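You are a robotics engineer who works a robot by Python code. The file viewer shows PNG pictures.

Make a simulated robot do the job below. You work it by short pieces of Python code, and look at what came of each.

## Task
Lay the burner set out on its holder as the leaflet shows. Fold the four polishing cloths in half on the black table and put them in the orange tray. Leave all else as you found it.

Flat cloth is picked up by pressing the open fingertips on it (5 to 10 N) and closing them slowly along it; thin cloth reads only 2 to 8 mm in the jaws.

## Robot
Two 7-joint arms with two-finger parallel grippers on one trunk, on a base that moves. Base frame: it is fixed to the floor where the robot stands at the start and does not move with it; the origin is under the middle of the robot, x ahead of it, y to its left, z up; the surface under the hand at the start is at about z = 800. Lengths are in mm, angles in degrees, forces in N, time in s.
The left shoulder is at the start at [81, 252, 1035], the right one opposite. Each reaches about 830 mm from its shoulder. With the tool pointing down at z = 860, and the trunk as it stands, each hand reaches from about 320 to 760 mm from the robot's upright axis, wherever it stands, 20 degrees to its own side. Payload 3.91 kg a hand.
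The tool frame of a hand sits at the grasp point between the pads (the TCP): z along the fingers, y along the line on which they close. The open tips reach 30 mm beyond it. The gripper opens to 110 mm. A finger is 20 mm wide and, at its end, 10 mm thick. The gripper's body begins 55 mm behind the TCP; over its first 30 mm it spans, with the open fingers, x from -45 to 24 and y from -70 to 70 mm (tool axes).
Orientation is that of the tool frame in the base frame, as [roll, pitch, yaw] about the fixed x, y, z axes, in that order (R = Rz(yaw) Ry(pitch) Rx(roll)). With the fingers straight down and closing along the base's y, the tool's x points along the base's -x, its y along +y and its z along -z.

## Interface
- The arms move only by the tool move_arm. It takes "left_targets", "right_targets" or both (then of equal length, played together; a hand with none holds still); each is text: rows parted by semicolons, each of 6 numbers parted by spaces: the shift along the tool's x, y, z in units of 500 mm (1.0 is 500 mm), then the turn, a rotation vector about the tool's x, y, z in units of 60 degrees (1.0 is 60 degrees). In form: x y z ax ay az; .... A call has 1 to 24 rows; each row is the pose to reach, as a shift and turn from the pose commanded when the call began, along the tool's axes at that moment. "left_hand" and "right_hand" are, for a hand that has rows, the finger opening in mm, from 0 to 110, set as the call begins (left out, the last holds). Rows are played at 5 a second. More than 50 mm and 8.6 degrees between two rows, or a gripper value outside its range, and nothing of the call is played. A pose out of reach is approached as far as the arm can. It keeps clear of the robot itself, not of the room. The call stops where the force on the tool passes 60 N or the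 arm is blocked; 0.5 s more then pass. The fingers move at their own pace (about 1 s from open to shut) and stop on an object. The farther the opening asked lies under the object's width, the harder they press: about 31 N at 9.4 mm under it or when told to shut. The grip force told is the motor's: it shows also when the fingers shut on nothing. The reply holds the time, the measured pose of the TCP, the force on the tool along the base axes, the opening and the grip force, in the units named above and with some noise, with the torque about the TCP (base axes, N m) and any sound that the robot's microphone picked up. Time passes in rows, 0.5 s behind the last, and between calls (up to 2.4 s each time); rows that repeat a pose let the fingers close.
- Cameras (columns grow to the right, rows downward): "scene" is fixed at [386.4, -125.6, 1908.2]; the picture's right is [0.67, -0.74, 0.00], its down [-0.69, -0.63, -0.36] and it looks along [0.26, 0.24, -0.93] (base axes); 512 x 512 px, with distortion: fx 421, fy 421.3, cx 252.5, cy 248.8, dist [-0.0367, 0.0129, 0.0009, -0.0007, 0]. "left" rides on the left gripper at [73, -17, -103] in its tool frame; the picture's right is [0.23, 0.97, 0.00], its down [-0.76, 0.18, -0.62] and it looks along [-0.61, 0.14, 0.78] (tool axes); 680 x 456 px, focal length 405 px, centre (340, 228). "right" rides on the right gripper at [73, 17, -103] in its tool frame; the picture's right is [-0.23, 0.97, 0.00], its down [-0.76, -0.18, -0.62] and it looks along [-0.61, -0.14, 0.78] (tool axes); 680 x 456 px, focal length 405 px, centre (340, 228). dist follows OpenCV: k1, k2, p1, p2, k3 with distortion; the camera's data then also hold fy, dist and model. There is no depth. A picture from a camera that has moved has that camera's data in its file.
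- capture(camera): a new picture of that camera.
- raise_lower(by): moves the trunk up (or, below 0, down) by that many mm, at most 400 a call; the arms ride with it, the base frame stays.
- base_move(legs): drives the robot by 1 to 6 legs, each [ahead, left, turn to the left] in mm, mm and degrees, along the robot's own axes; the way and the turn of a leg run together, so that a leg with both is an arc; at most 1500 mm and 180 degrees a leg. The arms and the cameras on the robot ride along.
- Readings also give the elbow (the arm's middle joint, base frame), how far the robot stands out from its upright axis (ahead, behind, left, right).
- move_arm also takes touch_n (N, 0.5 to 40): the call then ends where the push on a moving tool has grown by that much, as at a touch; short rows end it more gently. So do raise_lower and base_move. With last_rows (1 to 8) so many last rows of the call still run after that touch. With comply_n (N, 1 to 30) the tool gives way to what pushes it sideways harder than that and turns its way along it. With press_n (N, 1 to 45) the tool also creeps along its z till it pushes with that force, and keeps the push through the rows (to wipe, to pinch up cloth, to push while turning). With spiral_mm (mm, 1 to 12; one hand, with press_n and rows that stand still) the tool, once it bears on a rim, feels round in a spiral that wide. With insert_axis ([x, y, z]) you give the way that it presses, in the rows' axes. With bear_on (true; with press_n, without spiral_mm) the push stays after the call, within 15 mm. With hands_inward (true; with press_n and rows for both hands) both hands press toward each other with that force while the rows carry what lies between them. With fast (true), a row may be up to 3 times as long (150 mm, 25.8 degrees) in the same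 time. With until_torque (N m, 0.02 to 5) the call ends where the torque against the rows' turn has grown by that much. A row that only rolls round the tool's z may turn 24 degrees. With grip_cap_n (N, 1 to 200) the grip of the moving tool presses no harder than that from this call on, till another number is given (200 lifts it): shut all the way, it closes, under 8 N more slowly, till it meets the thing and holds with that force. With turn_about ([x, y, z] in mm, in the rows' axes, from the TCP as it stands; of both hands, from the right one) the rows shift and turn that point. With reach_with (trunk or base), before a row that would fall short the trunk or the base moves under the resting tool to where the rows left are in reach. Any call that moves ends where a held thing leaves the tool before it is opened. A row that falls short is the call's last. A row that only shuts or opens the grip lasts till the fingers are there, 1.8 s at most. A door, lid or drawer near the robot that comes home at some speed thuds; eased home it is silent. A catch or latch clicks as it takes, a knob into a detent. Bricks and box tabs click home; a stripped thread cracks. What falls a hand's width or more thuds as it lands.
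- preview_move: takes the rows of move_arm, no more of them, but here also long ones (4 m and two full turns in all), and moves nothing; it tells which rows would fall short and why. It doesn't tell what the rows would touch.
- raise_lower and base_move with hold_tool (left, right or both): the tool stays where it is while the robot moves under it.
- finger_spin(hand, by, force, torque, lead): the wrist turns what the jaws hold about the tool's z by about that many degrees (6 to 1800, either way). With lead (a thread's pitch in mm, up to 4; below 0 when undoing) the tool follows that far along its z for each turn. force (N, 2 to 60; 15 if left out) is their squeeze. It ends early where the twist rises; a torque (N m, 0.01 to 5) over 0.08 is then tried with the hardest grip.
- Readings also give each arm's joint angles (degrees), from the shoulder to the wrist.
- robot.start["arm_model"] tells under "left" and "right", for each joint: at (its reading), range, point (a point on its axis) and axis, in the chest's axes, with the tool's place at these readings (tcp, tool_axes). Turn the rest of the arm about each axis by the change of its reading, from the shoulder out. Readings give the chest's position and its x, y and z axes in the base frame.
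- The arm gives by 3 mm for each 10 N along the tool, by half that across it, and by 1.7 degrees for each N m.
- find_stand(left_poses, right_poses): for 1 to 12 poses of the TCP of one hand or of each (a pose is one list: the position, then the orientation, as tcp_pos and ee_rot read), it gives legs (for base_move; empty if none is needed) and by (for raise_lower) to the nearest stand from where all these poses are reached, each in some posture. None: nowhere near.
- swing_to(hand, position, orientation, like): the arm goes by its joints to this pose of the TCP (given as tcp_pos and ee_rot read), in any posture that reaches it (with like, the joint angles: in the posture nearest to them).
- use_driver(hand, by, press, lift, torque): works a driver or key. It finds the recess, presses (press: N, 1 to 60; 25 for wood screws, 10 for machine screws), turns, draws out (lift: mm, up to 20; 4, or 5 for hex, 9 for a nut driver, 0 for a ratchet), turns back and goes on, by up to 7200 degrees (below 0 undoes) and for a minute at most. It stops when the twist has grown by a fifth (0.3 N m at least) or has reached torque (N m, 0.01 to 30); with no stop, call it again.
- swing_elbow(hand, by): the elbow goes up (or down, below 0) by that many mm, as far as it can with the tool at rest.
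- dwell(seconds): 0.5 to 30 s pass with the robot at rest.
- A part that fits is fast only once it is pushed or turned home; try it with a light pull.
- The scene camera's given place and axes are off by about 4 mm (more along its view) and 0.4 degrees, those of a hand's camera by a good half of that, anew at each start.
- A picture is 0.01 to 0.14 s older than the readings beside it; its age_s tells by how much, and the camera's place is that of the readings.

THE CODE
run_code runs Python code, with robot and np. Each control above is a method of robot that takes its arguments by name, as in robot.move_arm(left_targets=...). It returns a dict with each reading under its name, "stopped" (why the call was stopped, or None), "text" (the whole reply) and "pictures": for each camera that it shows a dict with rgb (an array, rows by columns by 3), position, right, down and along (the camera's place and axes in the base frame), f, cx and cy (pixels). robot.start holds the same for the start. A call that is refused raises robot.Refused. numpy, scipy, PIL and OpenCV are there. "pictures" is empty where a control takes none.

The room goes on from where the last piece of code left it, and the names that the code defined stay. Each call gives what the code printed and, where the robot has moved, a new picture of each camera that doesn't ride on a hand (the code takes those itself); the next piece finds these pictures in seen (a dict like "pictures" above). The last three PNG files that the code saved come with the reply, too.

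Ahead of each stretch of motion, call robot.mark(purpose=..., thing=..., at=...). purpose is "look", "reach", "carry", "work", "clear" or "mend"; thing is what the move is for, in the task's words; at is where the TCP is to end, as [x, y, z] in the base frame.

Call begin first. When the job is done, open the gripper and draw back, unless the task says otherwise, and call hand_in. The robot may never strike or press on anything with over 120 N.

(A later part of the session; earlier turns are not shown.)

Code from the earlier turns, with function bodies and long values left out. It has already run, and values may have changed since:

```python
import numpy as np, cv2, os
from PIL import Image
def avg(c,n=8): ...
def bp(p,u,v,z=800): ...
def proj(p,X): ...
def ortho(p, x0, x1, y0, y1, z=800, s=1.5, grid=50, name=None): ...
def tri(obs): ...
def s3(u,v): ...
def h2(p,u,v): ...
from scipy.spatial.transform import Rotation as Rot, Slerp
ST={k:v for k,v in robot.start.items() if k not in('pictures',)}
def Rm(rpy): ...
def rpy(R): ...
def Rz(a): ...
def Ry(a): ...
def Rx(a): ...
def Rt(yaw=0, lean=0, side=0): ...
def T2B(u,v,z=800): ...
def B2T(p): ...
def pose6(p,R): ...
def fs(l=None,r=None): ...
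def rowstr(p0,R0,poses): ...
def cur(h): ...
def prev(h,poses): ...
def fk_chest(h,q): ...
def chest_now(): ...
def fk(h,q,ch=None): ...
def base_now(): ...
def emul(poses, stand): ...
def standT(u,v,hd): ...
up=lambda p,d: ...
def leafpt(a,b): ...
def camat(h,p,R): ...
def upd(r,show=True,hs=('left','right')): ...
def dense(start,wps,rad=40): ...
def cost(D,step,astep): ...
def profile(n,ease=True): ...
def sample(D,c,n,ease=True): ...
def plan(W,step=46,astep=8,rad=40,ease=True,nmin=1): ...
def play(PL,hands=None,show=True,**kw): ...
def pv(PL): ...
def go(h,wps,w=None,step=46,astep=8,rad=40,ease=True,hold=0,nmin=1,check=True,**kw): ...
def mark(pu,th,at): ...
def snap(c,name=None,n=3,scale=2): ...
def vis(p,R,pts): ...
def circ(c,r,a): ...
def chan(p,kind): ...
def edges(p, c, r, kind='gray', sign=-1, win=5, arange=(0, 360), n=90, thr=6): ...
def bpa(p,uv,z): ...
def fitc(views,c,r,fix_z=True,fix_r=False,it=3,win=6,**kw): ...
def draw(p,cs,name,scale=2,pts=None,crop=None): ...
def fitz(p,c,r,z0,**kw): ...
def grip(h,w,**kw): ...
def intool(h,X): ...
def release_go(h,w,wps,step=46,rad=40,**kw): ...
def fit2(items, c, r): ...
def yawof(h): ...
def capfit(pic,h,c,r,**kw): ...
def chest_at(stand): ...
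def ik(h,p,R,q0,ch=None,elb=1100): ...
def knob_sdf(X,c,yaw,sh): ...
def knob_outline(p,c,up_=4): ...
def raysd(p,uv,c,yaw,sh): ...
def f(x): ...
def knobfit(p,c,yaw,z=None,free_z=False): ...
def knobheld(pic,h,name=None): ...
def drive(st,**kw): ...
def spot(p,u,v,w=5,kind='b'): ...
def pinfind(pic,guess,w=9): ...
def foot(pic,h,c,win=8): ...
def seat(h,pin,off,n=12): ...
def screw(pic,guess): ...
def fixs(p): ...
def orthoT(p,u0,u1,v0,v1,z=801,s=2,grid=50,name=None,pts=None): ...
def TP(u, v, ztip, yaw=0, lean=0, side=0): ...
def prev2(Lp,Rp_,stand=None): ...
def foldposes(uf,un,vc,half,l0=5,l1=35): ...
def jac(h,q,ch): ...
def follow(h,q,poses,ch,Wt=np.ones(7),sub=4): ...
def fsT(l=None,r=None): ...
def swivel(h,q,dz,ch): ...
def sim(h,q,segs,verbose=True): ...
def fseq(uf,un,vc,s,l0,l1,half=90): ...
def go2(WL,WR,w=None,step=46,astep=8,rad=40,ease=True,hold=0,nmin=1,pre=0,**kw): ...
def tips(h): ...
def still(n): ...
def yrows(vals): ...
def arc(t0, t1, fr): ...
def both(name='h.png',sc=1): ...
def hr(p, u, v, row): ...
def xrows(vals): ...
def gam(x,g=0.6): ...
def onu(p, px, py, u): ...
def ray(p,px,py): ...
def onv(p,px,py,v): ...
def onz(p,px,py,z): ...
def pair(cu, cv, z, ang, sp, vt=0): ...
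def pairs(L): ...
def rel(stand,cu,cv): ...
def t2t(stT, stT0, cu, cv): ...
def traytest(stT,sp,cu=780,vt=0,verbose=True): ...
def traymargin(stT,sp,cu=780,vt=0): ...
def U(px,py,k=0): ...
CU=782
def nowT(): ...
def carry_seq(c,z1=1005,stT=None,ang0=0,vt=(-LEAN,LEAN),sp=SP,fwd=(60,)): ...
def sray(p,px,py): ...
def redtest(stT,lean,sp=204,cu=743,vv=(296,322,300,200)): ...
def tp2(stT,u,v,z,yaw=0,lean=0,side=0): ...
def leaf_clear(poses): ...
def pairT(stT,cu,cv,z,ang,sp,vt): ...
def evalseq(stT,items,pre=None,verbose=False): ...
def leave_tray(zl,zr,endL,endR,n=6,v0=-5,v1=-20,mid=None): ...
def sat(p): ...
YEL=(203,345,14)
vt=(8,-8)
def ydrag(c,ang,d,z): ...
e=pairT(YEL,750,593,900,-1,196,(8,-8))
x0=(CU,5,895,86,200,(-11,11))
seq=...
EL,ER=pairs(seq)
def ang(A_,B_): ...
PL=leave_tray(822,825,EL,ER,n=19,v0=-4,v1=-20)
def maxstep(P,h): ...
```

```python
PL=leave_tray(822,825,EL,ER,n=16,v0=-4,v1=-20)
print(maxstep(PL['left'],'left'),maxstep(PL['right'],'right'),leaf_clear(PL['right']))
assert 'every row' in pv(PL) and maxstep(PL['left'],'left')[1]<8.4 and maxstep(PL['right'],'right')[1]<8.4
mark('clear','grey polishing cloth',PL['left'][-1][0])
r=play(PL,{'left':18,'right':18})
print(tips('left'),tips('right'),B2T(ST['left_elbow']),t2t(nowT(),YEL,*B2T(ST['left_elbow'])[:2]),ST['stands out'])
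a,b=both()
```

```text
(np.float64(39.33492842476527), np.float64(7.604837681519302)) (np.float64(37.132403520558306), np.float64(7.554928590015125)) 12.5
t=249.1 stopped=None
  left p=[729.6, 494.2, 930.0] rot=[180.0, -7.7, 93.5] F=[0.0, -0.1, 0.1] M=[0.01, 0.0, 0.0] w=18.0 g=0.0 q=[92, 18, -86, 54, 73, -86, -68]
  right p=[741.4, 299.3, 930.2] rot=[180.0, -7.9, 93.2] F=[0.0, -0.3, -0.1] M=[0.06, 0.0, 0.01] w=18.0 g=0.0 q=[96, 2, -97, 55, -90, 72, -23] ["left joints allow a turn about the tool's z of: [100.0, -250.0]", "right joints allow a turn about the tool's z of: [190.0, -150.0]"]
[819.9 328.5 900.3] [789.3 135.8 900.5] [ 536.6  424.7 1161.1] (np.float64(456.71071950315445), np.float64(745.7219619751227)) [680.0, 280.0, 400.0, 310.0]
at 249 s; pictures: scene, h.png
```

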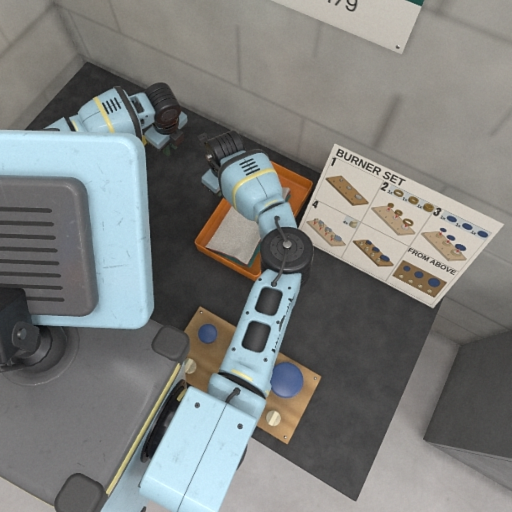

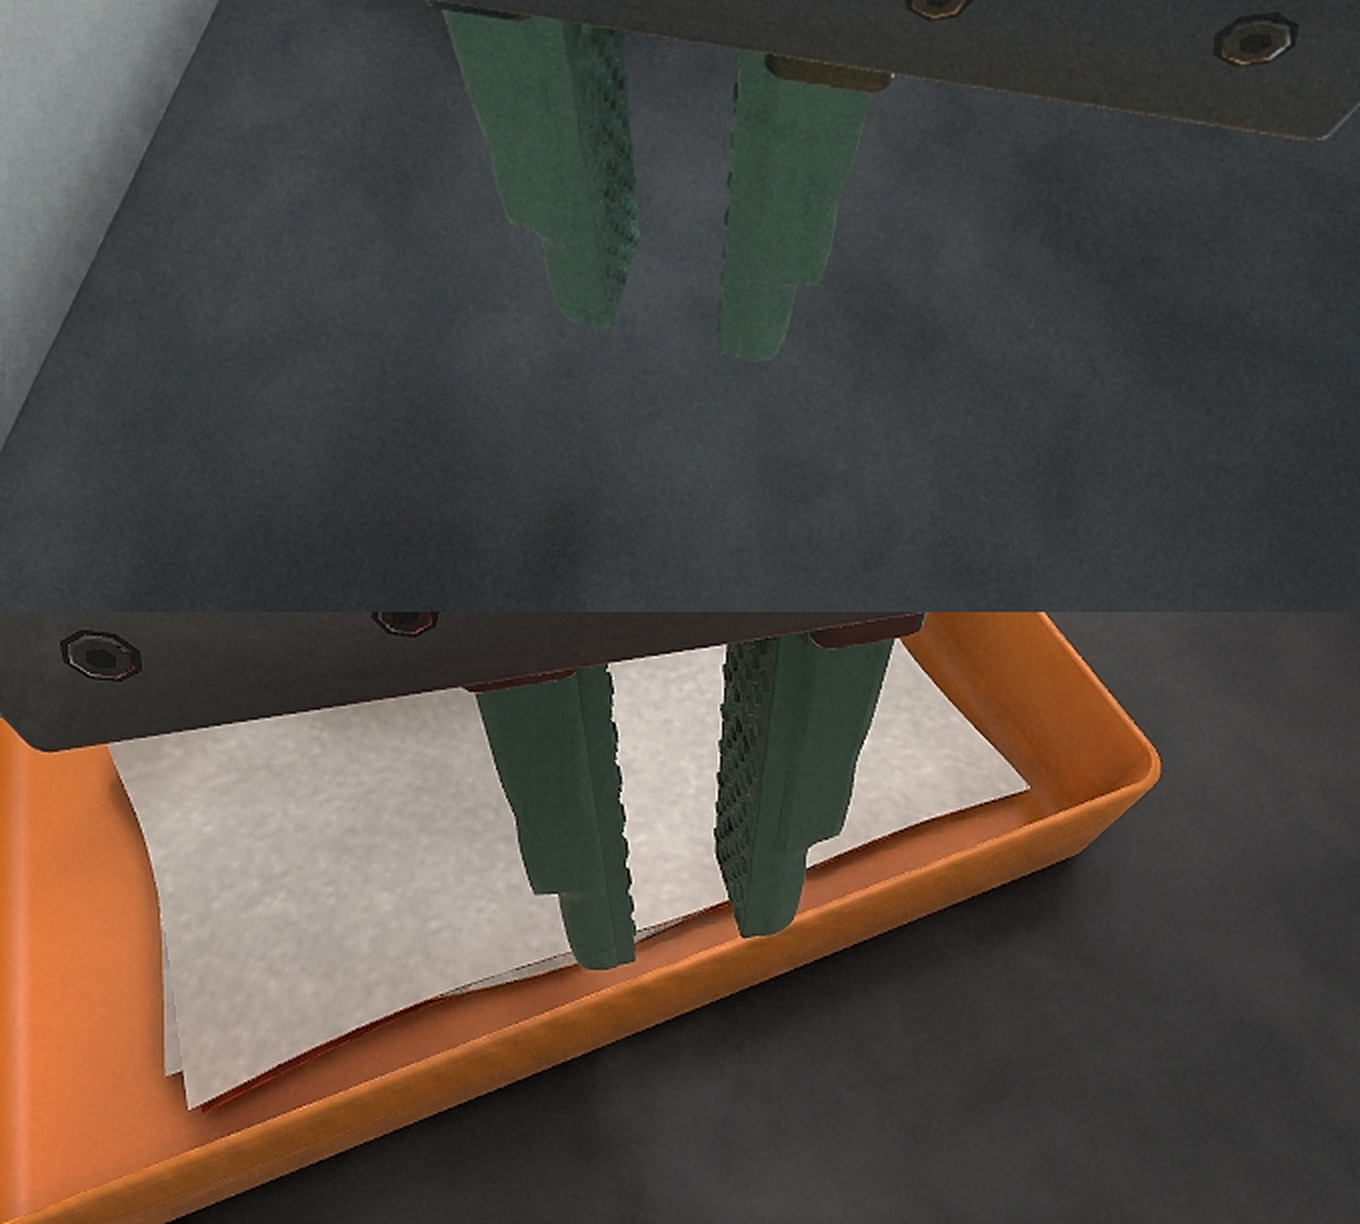

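```python
YEL=(201,343,13.7)
mark('reach','yellow polishing cloth',T2B(752,691,831))
r=drive(standT(*YEL))
print(r['stopped'],tips('left'),tips('right'),nowT(),B2T(ST['left_elbow']))
a,b=both()
oa=orthoT(a,590,910,440,760,z=801,s=2,grid=50); ob=orthoT(b,590,910,440,760,z=801,s=2,grid=50)
Image.fromarray(np.hstack([oa,ob])).save('o.png')
```

```text
t=252.5 stopped=None
  left p=[588.4, 826.0, 929.2] rot=[-179.9, -7.9, 101.1] F=[-0.3, -0.3, -0.4] M=[0.05, -0.03, -0.01] w=18.0 g=0.2 q=[92, 18, -86, 54, 73, -86, -68]
  right p=[626.1, 634.7, 930.4] rot=[-179.9, -7.9, 101.1] F=[-0.2, 0.0, 0.0] M=[0.01, -0.03, 0.0] w=18.0 g=0.1 q=[96, 2, -97, 55, -90, 72, -23] 
base [120.1 374.9  25.7] [198.4 340.    0. ] chest [128.1, 380.0, 1235.1] out [680.0, 280.0, 400.0, 310.0]
None [753.3 683.2 899.5] [748.7 488.3 900.7] (np.float64(198.4), np.float64(340.0), np.float64(13.2)) [ 460.2  739.9 1160.9]
at 252 s; pictures: scene, h.png, o.png
```

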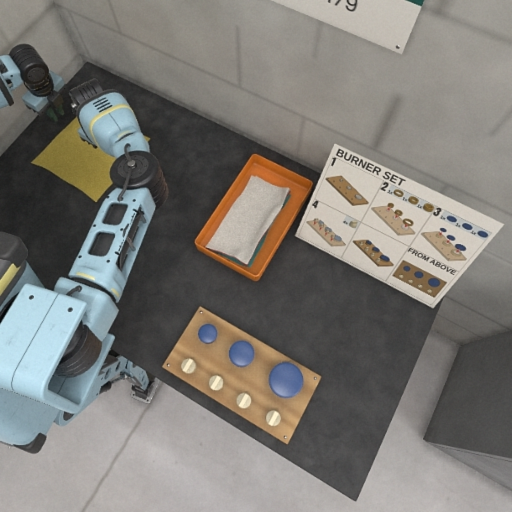

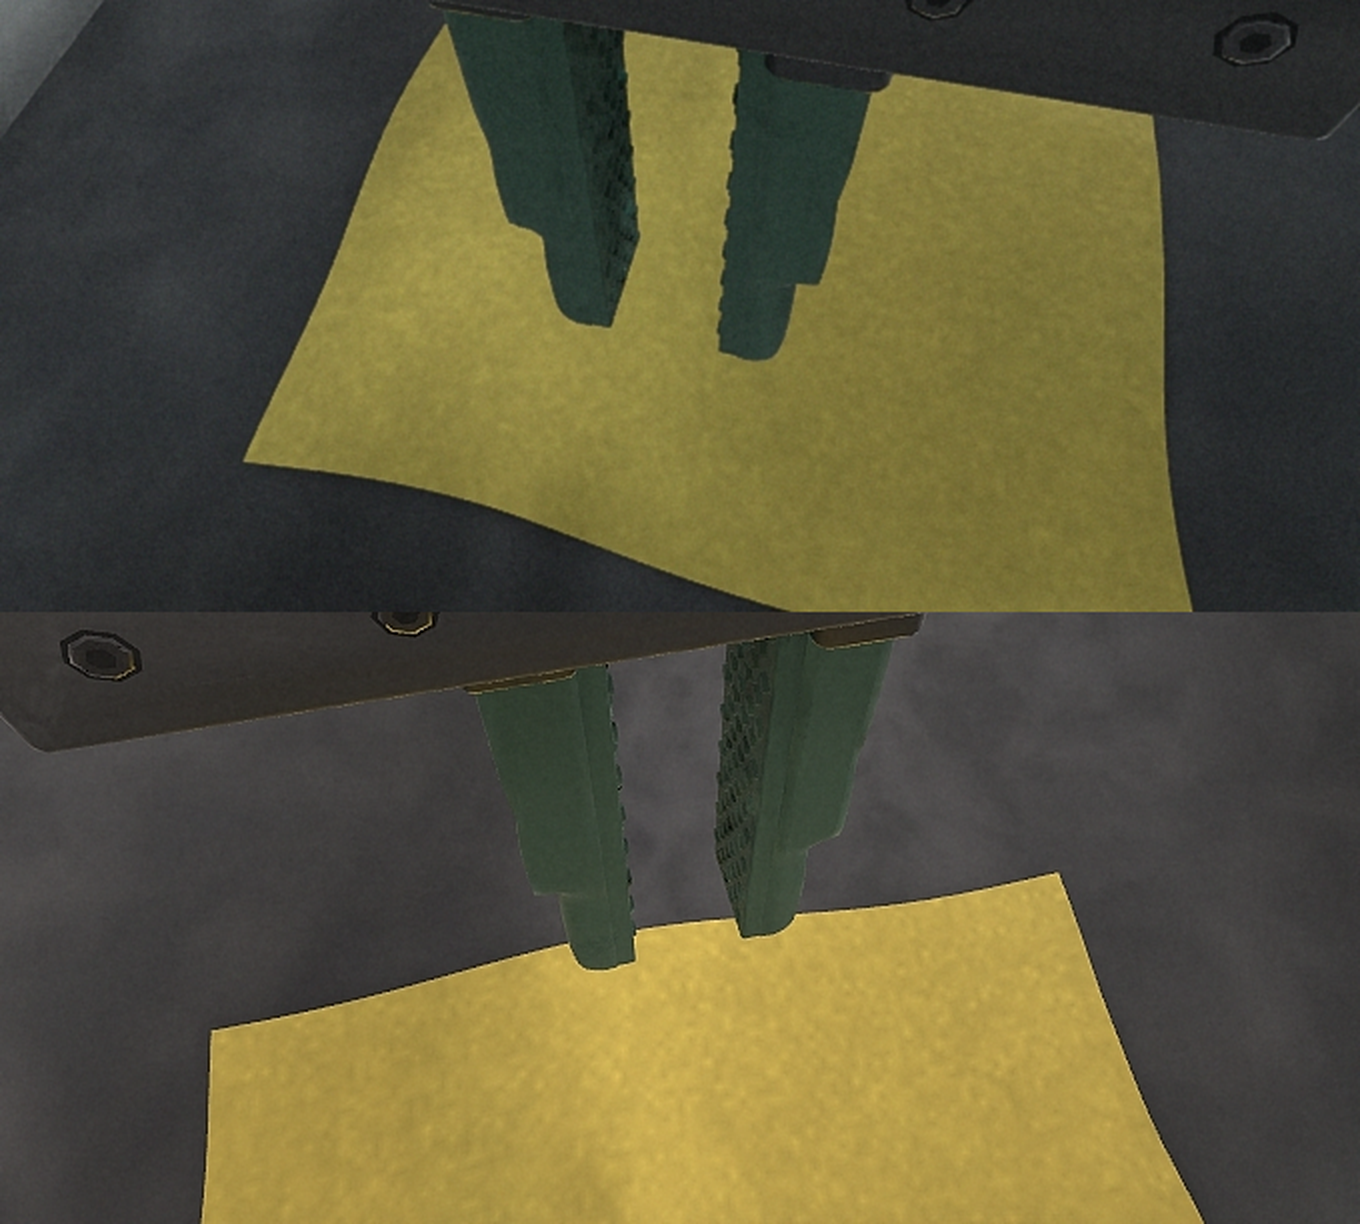

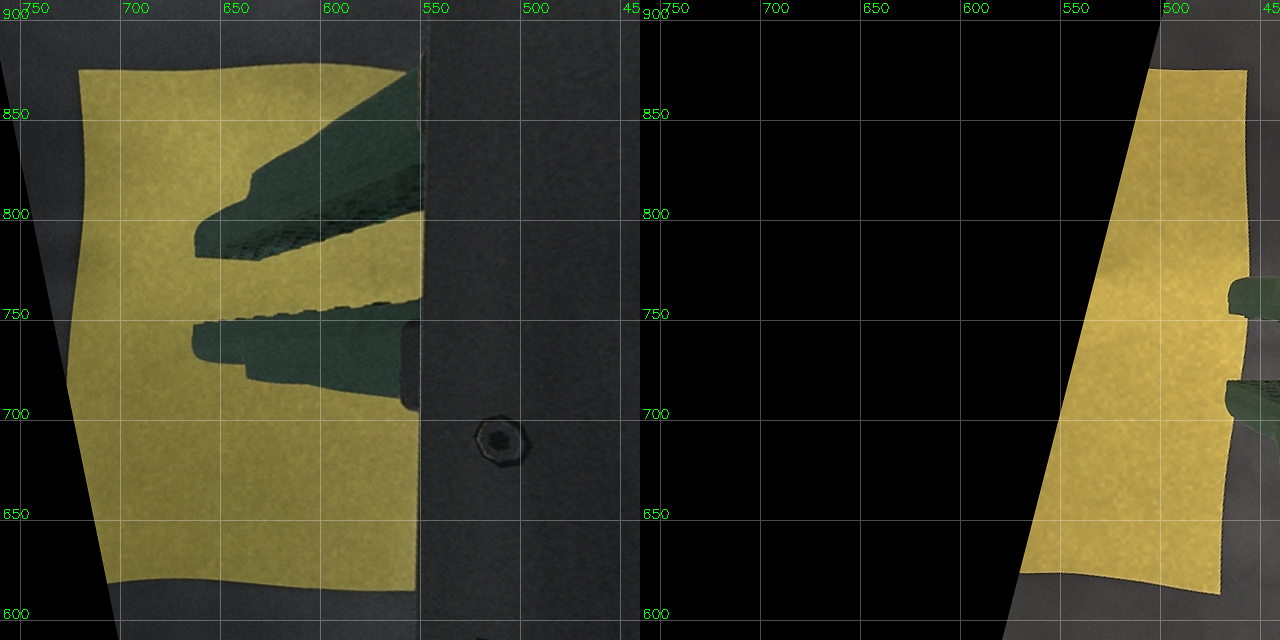

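```python
WL=[TP(747,690,825,-91.5,-8),TP(746.5,690,803.5,-91.5,-8)]; WR=[TP(745,491,825,-91.5,-8),TP(745,491,804.5,-91.5,-8)]
r=go2(WL,WR,w=34,step=36,rad=15)
r=upd(robot.move_arm(left_targets=still(3),right_targets=still(3),press_n=7))
print(tips('left'),tips('right'))
fl,fr=ST['left_force'][2],ST['right_force'][2]
if 4<fl<12 and 4<fr<12:
    mark('work','yellow polishing cloth',cur('left')[0])
    r=upd(robot.move_arm(left_targets=still(3),right_targets=still(3),left_hand=0.,right_hand=0.,press_n=7,grip_cap_n=30))
print(tips('left'),tips('right'),B2T(ST['left_elbow']))
a,b=both()
```

```text
t=253.8 stopped=None
  left p=[580.4, 830.9, 833.6] rot=[180.0, -7.9, 101.1] F=[0.0, -0.1, -0.1] M=[0.01, 0.0, 0.0] w=33.8 g=0.1 q=[83, 14, -86, 43, 69, -76, -73]
  right p=[621.3, 636.4, 834.3] rot=[180.0, -7.9, 101.2] F=[-0.2, -0.1, 0.1] M=[0.03, -0.02, 0.0] w=33.8 g=0.1 q=[86, -3, -99, 42, -92, 64, -29] ["left joints allow a turn about the tool's z of: [100.0, -250.0]", "right joints allow a turn about the tool's z of: [200.0, -140.0]"]
t=254.6 stopped=None
  left p=[580.1, 831.2, 830.2] rot=[-180.0, -7.8, 101.1] F=[-0.8, -1.4, 10.4] M=[-0.1, 0.17, 0.02] w=33.8 g=0.1 q=[83, 13, -86, 41, 69, -76, -74]
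  right p=[621.5, 636.4, 833.2] rot=[179.9, -8.0, 101.2] F=[0.9, 0.7, 7.7] M=[0.01, 0.0, 0.01] w=33.8 g=0.1 q=[86, -4, -99, 41, -92, 64, -30] ["left joints allow a turn about the tool's z of: [100.0, -250.0]", "right joints allow a turn about the tool's z of: [200.0, -140.0]"]
[746.4 690.  800.5] [744.7 491.  803.5]
t=260.4 stopped=None
  left p=[579.4, 831.2, 830.5] rot=[179.7, -7.9, 101.0] F=[-1.2, -2.3, 5.1] M=[-0.05, 0.01, -0.01] w=6.2 g=16.7 q=[83, 14, -86, 42, 69, -76, -73]
  right p=[620.8, 637.2, 833.1] rot=[179.9, -8.1, 101.2] F=[-3.0, -0.6, 8.4] M=[-0.05, 0.08, 0.0] w=2.2 g=12.9 q=[86, -4, -99, 41, -92, 64, -30] ["left joints allow a turn about the tool's z of: [100.0, -250.0]", "right joints allow a turn about the tool's z of: [200.0, -140.0]"]
[745.8 690.2 800.8] [744.1 492.  803.4] [ 455.1  713.4 1111. ]
at 260 s; pictures: scene, h.png
```

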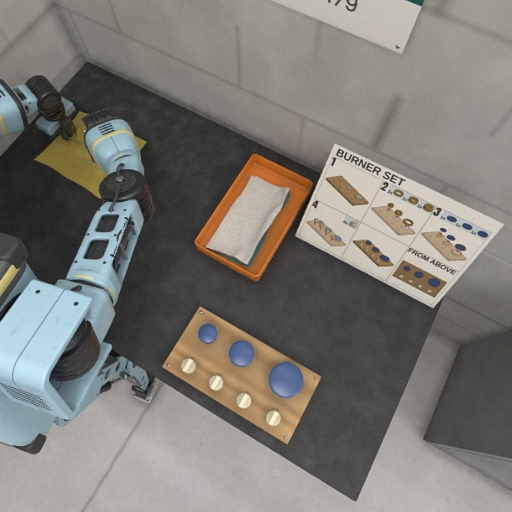

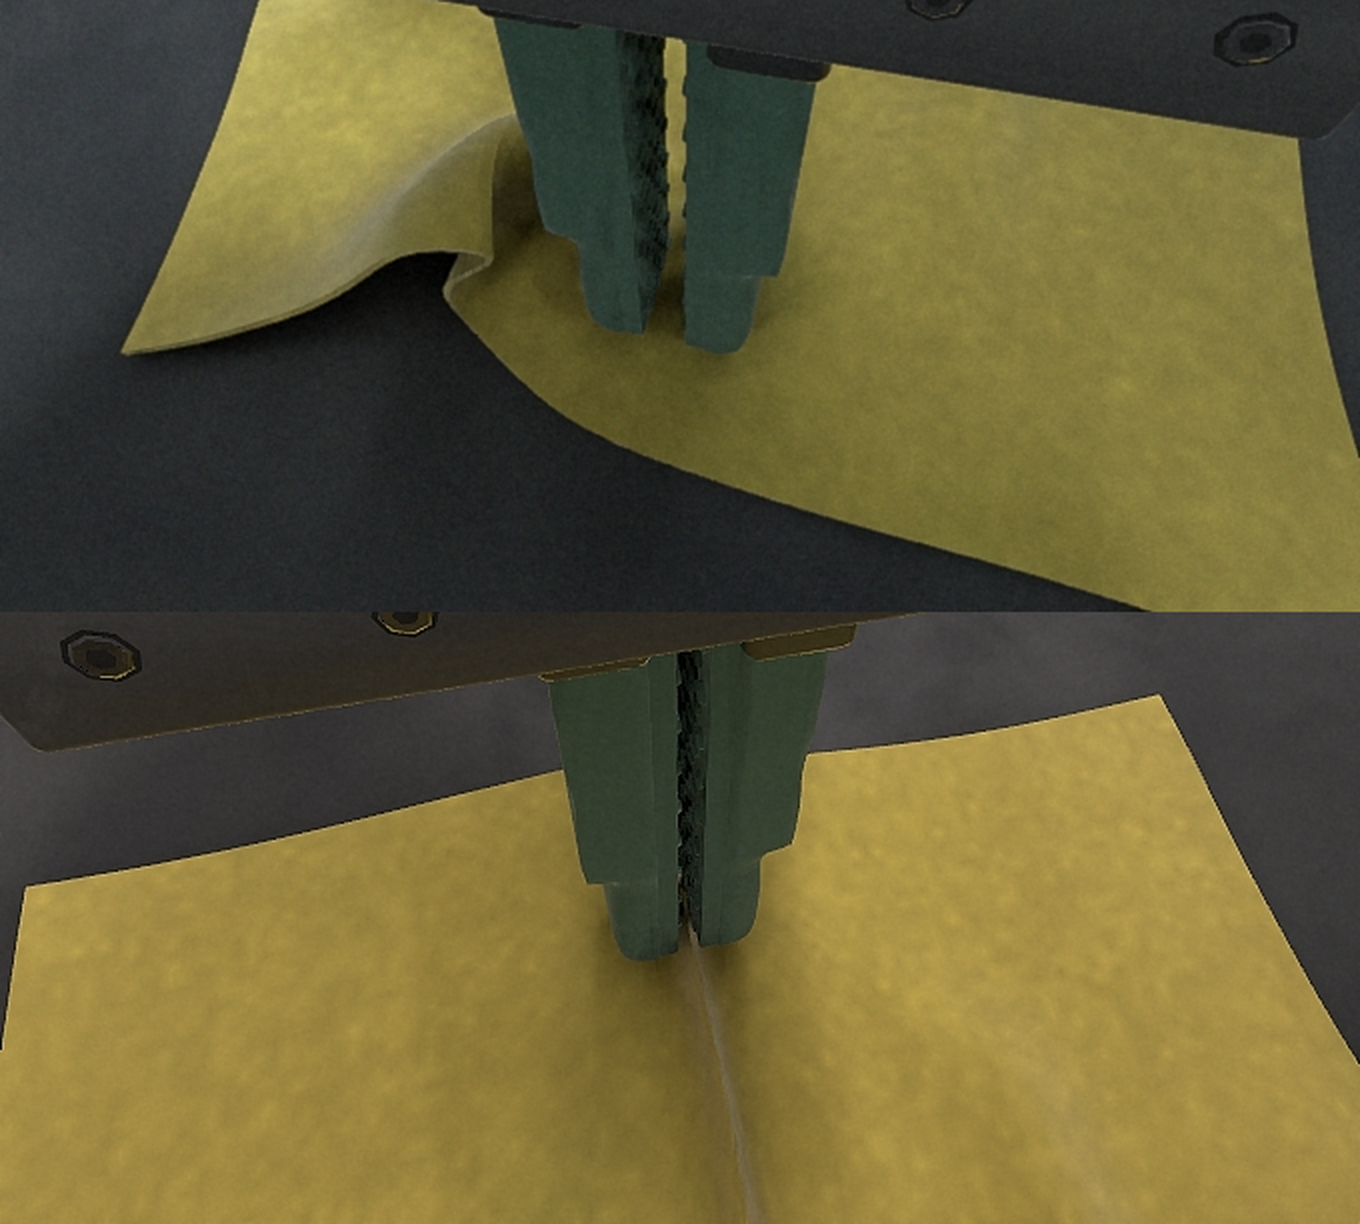

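```python
a=snap('left',None,n=4); b=snap('right',None,n=3)
oa=orthoT(a,590,910,560,760,z=801,s=3,grid=20); ob=orthoT(b,590,910,440,600,z=801,s=3,grid=20)
Image.fromarray(np.hstack([oa,ob])).save('o.png')
print('pleat base',onz(a,*U(447,295),802),onz(a,*U(495,185),802),'FL',onz(a,*U(123,352),801),'near edge',[onz(a,*U(*p),801)[:2].tolist() for p in ((1358,450),(1312,290),(1298,140))])
print('right corners',onz(b,*U(26,886,1),801),onz(b,*U(1160,695,1),801))
s=snap('scene',None,n=4); orthoT(s,580,920,420,780,z=801,s=2.5,name='y.png')
```

```text
pleat base [786.7 700.4 802. ] [785.2 676.7 802. ] FL [841.6 721.3 801. ] near edge [[632.5, 697.8], [634.4, 670.5], [631.2, 637.9]]
right corners [860.4 459.1 801. ] [627.7 468.9 801. ]
at 260 s; pictures: o.png, y.png
```

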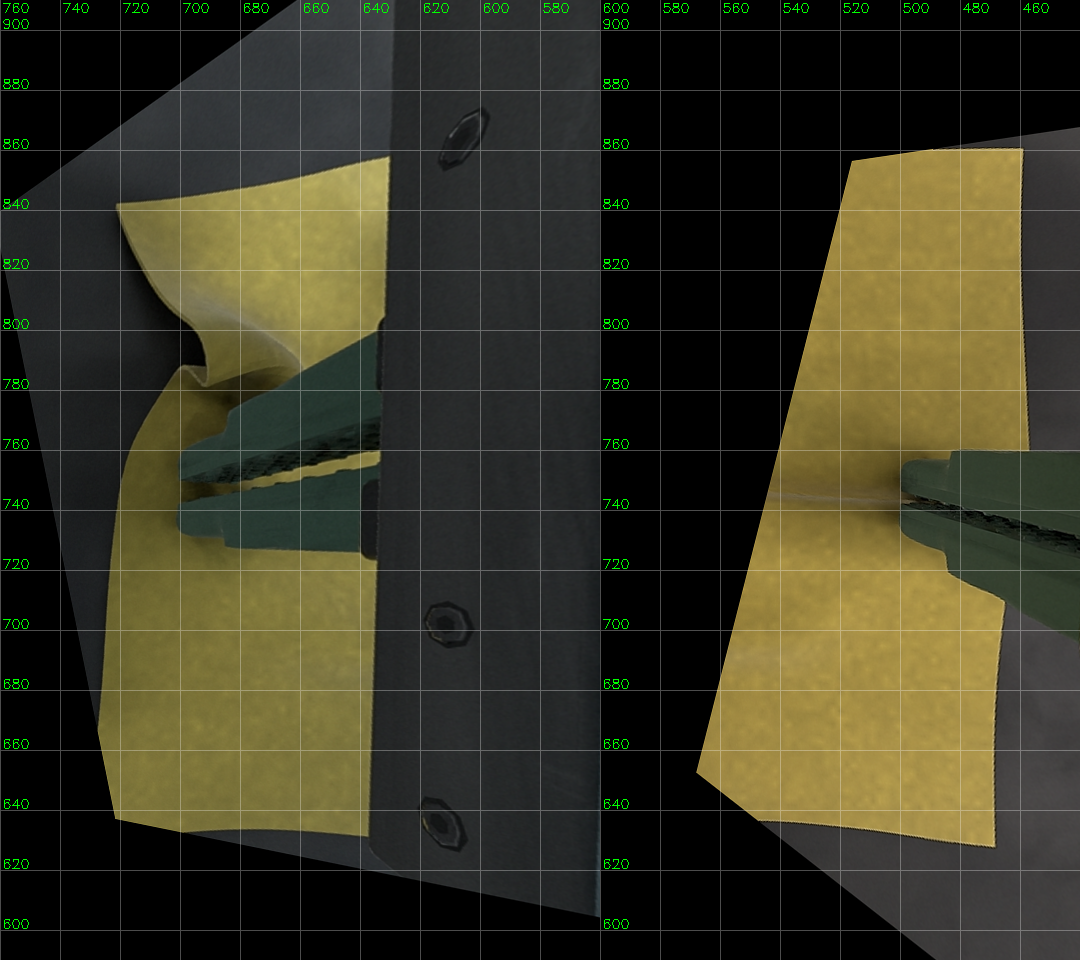

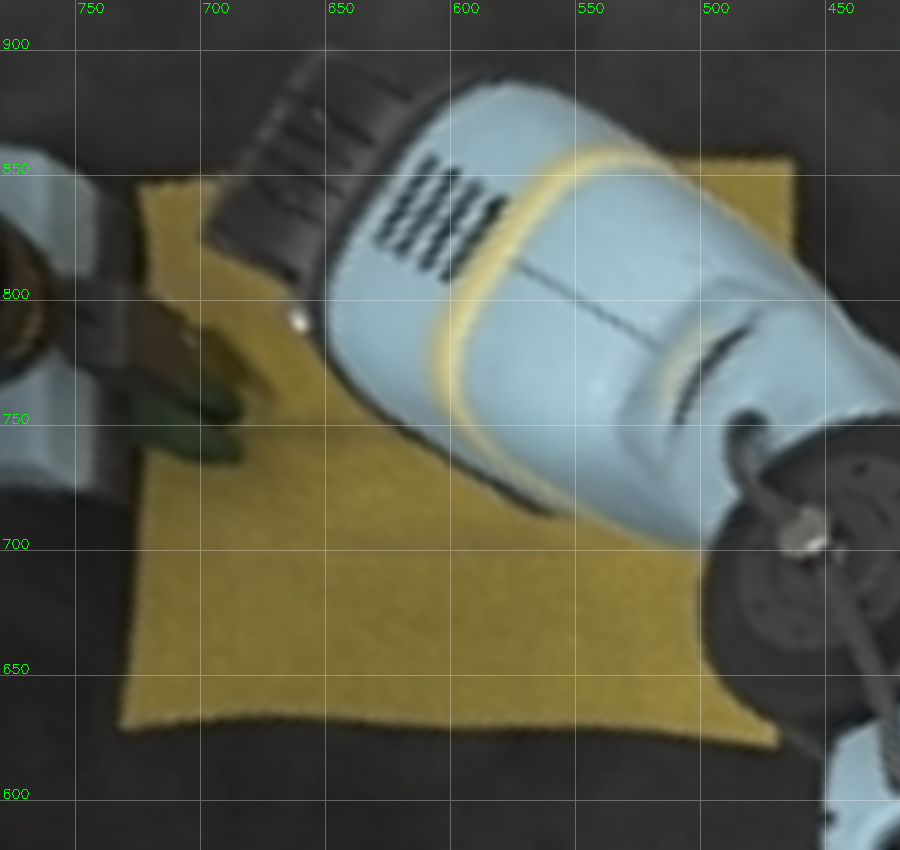

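```python
mark('mend','yellow polishing cloth',T2B(760,684,831))
W=[TP(745.8,690,808.5,-91.5,-8,-0.2),TP(749,689.5,809.5,-91.5,-8,-0.4),TP(756,688.5,809,-91.5,-8,-0.4),TP(760.5,688,805.5,-91.5,-8,-0.4)]
PL={'left':W}; print(pv(PL))
assert 'every row' in pv(PL)
r=play({'left':W[:1]})
print(tips('left'))
PL={'left':W[1:]}
r=play(PL,{'left':34})
print(tips('left'),tips('right'),ST['right_force'],ST['right_grip_force'])
a,b=both()
print('near edge',onz(a,*U(1312,290),801))
oa=orthoT(a,590,910,560,760,z=801,s=3,grid=20,name='o.png')
```

```text
every row is in reach
t=261.7 stopped=None
  left p=[580.3, 831.3, 835.7] rot=[-179.6, -8.3, 100.9] F=[-1.0, -0.9, 1.9] M=[-0.01, 0.01, -0.02] w=1.6 g=31.1 q=[83, 14, -86, 42, 69, -77, -74] ["left joints allow a turn about the tool's z of: [100.0, -250.0]"]
[746.4 690.3 806. ]
t=262.5 stopped=None
  left p=[594.5, 832.4, 834.1] rot=[-179.4, -7.6, 101.3] F=[-0.3, -0.4, -0.1] M=[0.05, -0.02, -0.01] w=34.4 g=0.1 q=[84, 8, -85, 30, 70, -75, -79] ["left joints allow a turn about the tool's z of: [90.0, -250.0]"]
[760.3 688.  804.4] [744.2 491.9 803.4] [-2.9, -1.5, 7.9] 13.2
near edge [645.3 664.7 801. ]
at 263 s; pictures: scene, h.png, o.png
```

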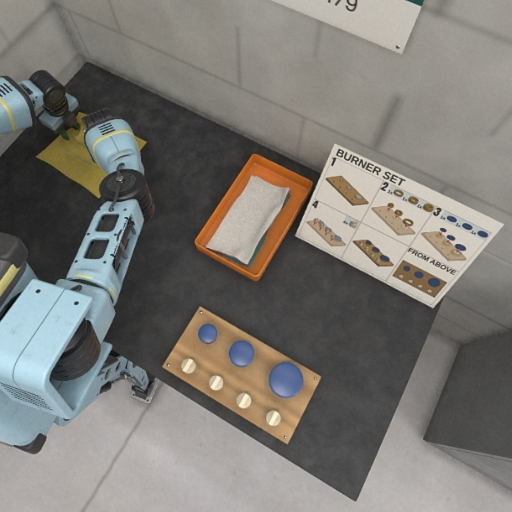

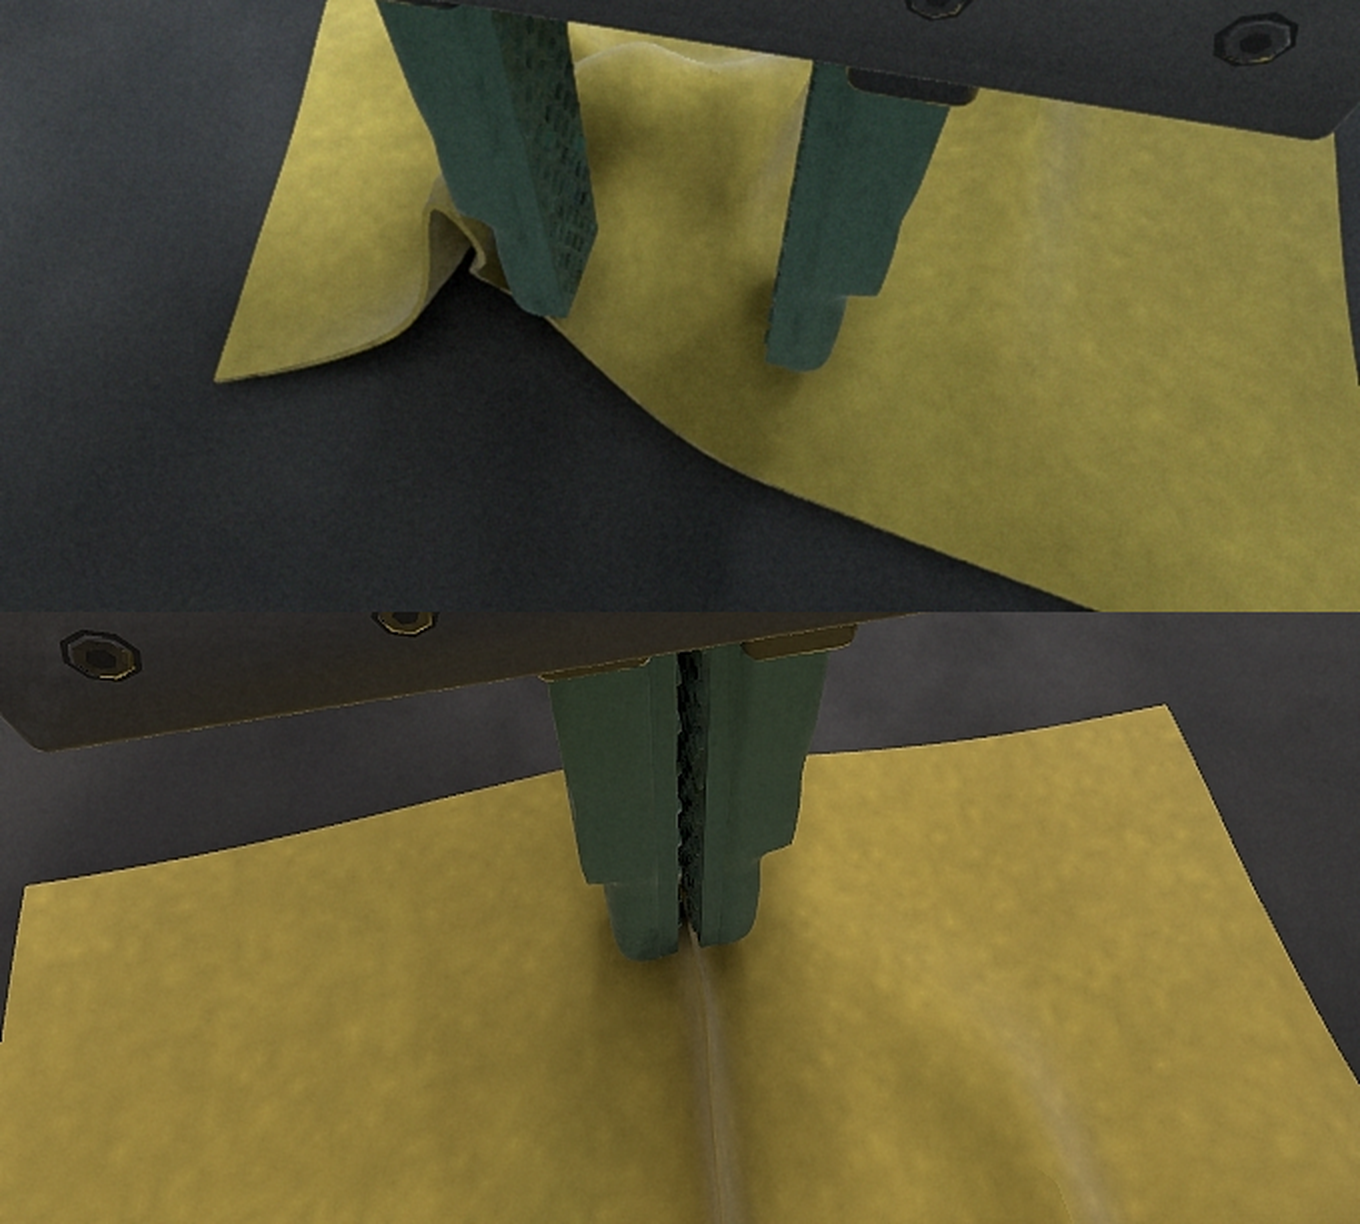

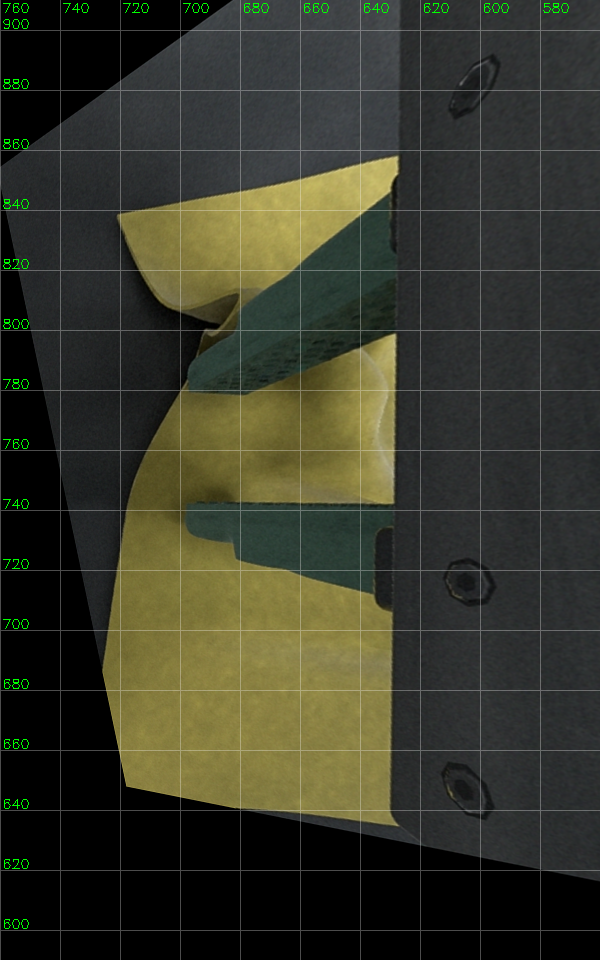

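```python
r=play({'left':[TP(762,686.5,804.4,-91.5,-8,-0.3),TP(763.7,685,803.5,-91.5,-8,-0.3)]},{'left':27.5})
r=upd(robot.move_arm(left_targets=still(3),press_n=7))
def bear(h):
    F=np.array(ST[h+'_force']); M=np.array(ST[h+'_moment'])*1000; p,R=cur(h); Mt=M-np.cross(R@[0,0,30],F)
    return (R.T@np.array([-Mt[1],Mt[0],0])/F[2]).round(1)
print(tips('left'),bear('left'),tips('right'),ST['right_force'])
a,b=both()
```

```text
t=263.3 stopped=None
  left p=[598.2, 830.1, 833.1] rot=[-179.7, -8.3, 100.8] F=[-0.1, 0.2, -0.4] M=[-0.01, 0.0, 0.0] w=27.3 g=0.0 q=[84, 6, -85, 28, 69, -75, -80] ["left joints allow a turn about the tool's z of: [90.0, -250.0]"]
t=264.1 stopped=None
  left p=[598.2, 831.3, 830.7] rot=[-179.9, -8.3, 100.9] F=[-1.6, -0.9, 8.6] M=[0.01, -0.05, 0.0] w=27.3 g=0.1 q=[84, 5, -85, 26, 69, -74, -81]
  right p=[620.8, 637.1, 833.1] rot=[179.9, -8.1, 101.2] F=[-1.7, -0.2, 7.7] M=[0.01, 0.03, 0.0] w=2.2 g=13.1 q=[86, -4, -99, 41, -92, 64, -30] ["left joints allow a turn about the tool's z of: [90.0, -250.0]"]
[764.  686.5 801. ] [-2.3 12.  -0.4] [744.1 491.9 803.4] [-1.7, -0.2, 7.7]
at 264 s; pictures: scene, h.png
```

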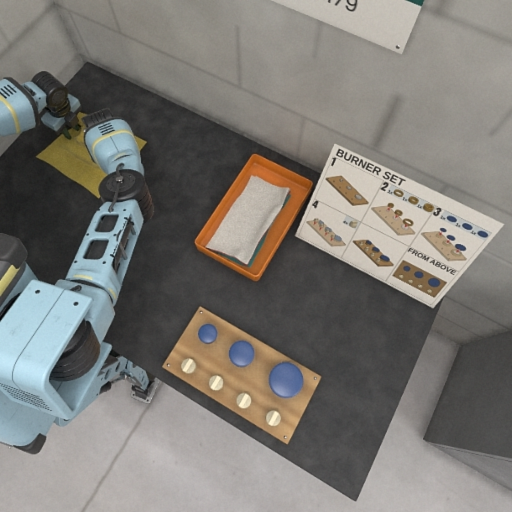

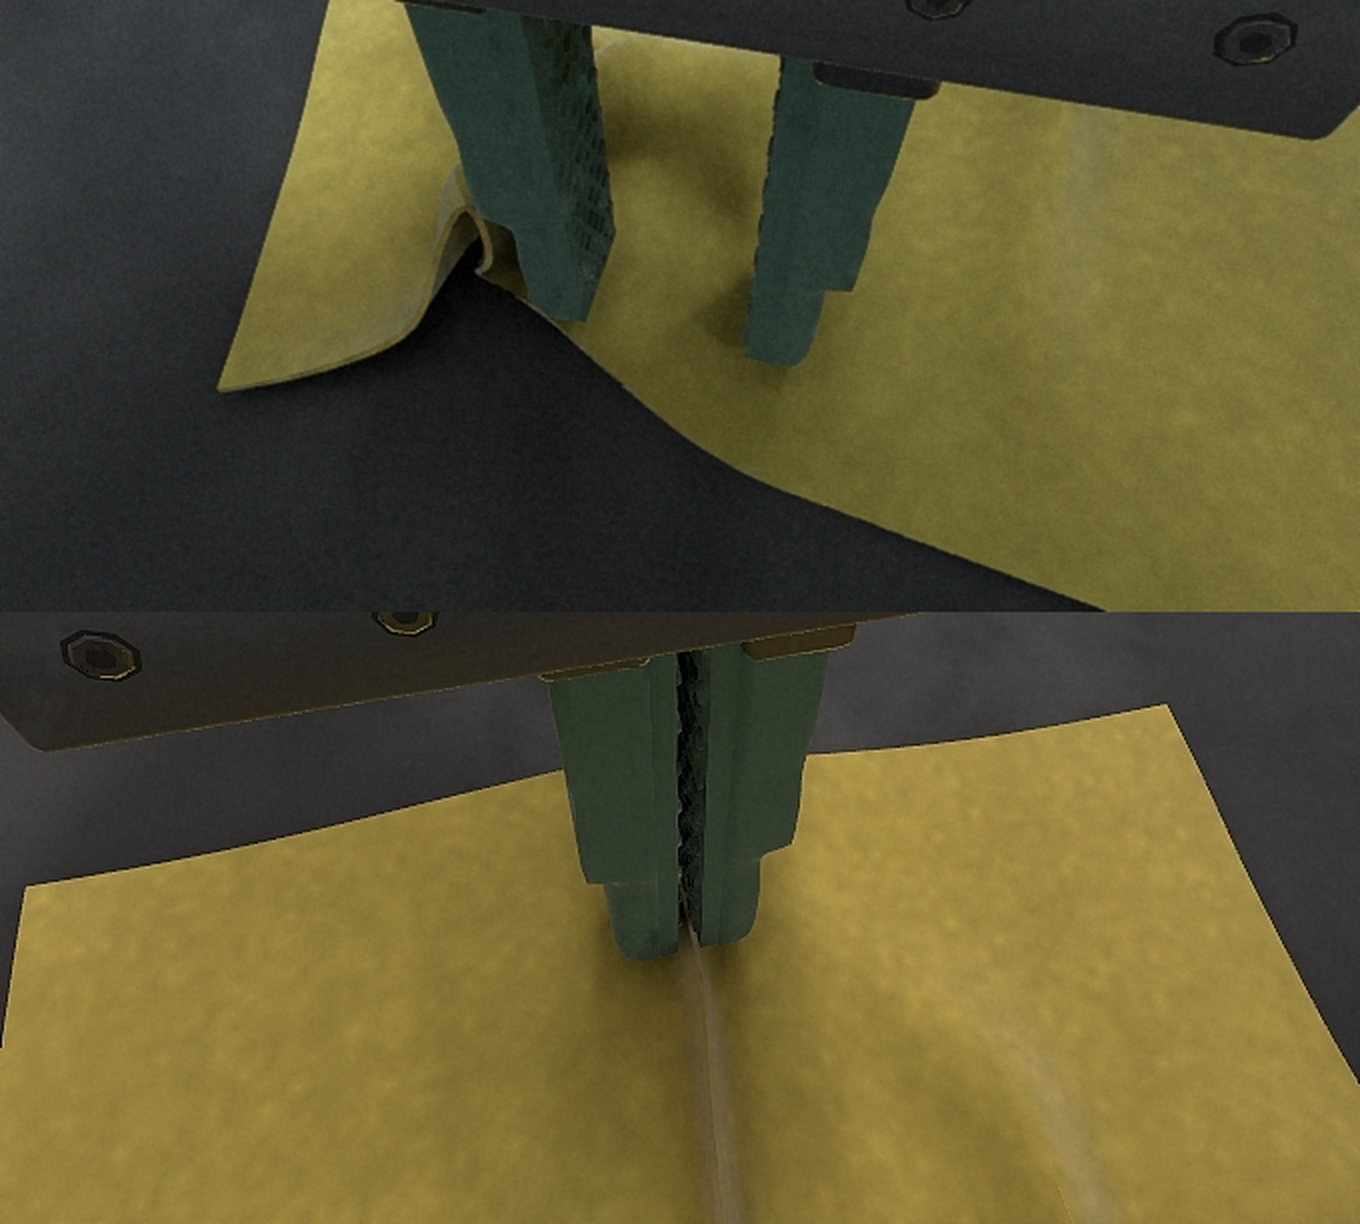

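```python
r=upd(robot.move_arm(left_targets='0 0 0 -0.002 0 0; 0 0 0 -0.002 0 0; 0 0 0 -0.002 0 0',left_hand=0.,press_n=6,grip_cap_n=30))
print(tips('left'),tips('right'))
a,b=both()
```

```text
t=265.3 stopped=None
  left p=[598.7, 831.0, 830.9] rot=[179.7, -8.4, 101.0] F=[0.3, 0.1, 4.4] M=[0.02, -0.05, 0.0] w=2.2 g=14.4 q=[84, 6, -85, 28, 69, -74, -80]
  right p=[620.9, 637.2, 833.1] rot=[180.0, -8.0, 101.2] F=[-3.0, -1.2, 8.0] M=[-0.05, 0.05, -0.01] w=2.2 g=13.2 q=[86, -4, -99, 41, -92, 64, -30] ["left joints allow a turn about the tool's z of: [90.0, -250.0]"]
[764.6 686.1 801.2] [744.2 491.9 803.4]
at 265 s; pictures: scene, h.png
```

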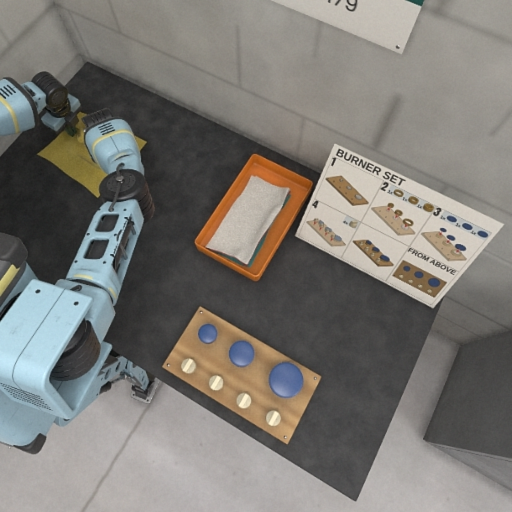

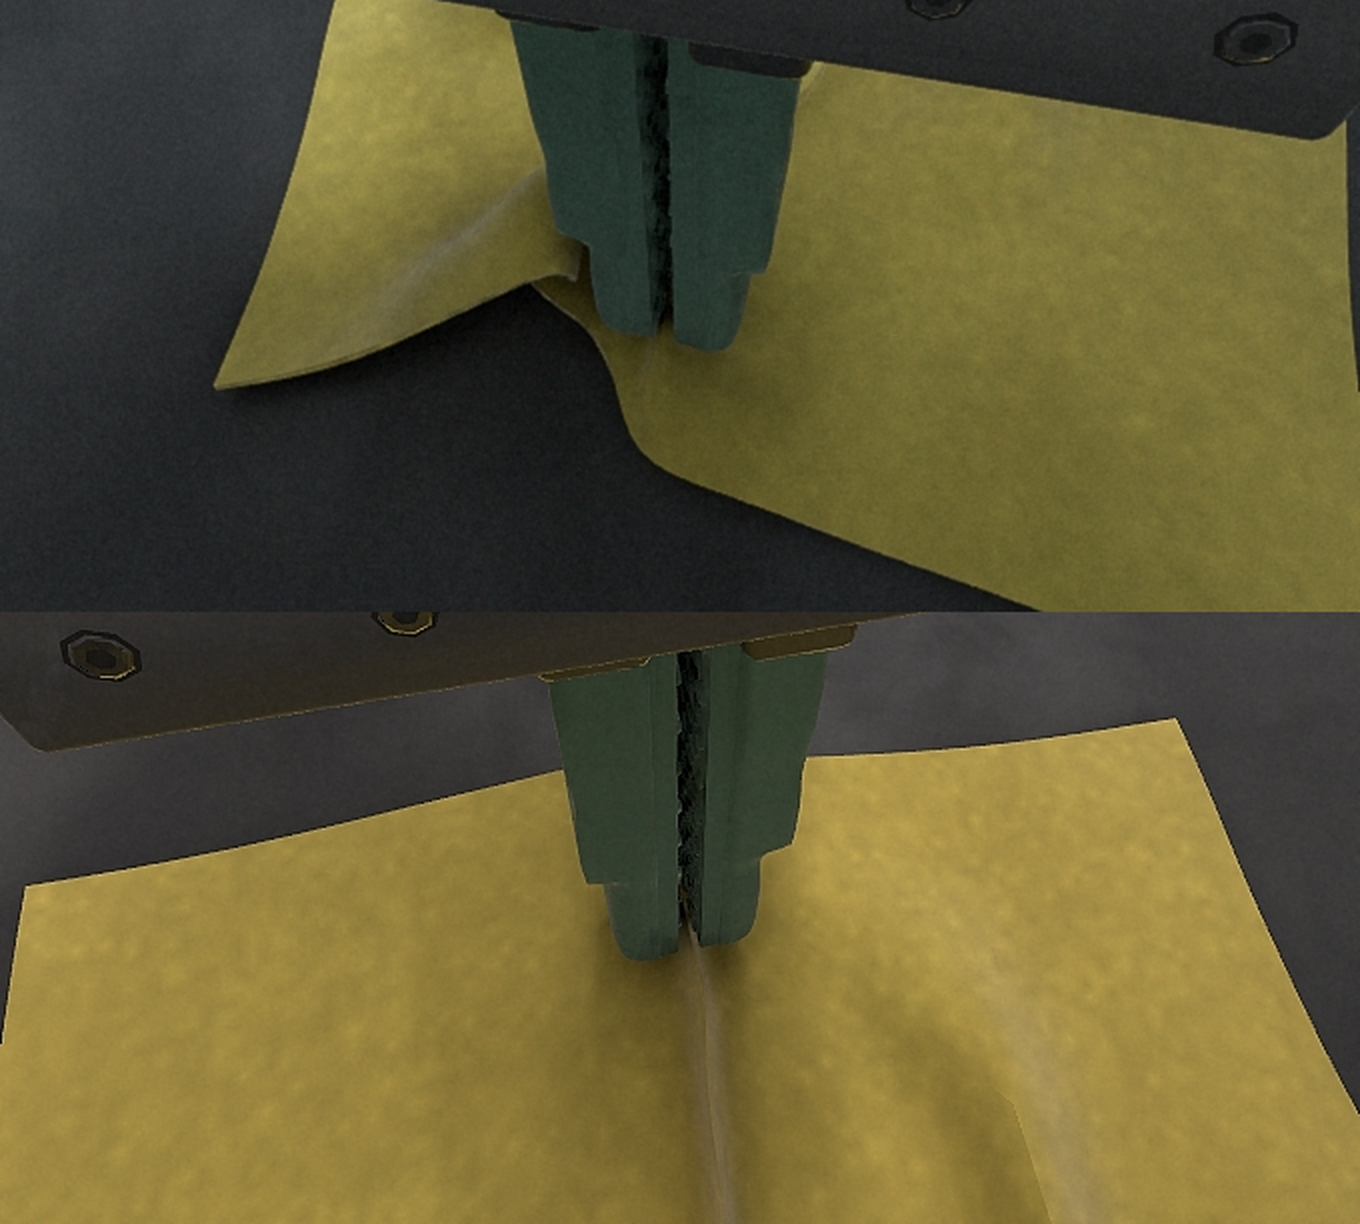

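```python
mark('work','yellow polishing cloth',T2B(700,430,975))
WL=[TP(762,686,825,-91.5,-8),TP(757,686.5,845,-91.5,-8)]; WR=[TP(744.5,492,828,-91.5,-8),TP(746,492,848,-91.5,-8)]
r=go2(WL,WR,step=18,rad=10,grip_cap_n=200)
print(tips('left'),tips('right'))
a,b=both()
```

```text
t=267.1 stopped=None
  left p=[591.2, 830.0, 872.0] rot=[-179.5, -8.0, 100.9] F=[-0.4, -0.1, -0.3] M=[0.02, -0.05, -0.01] w=2.2 g=14.1 q=[86, 14, -84, 43, 69, -81, -74]
  right p=[624.3, 637.1, 872.9] rot=[180.0, -8.0, 100.7] F=[-0.2, 0.0, 0.0] M=[0.03, -0.02, 0.0] w=2.2 g=13.2 q=[90, -1, -98, 48, -92, 67, -26] ["left joints allow a turn about the tool's z of: [100.0, -250.0]", "right joints allow a turn about the tool's z of: [190.0, -140.0]"]
[756.7 686.5 842.3] [747.5 491.  843.2]
at 267 s; pictures: scene, h.png
```

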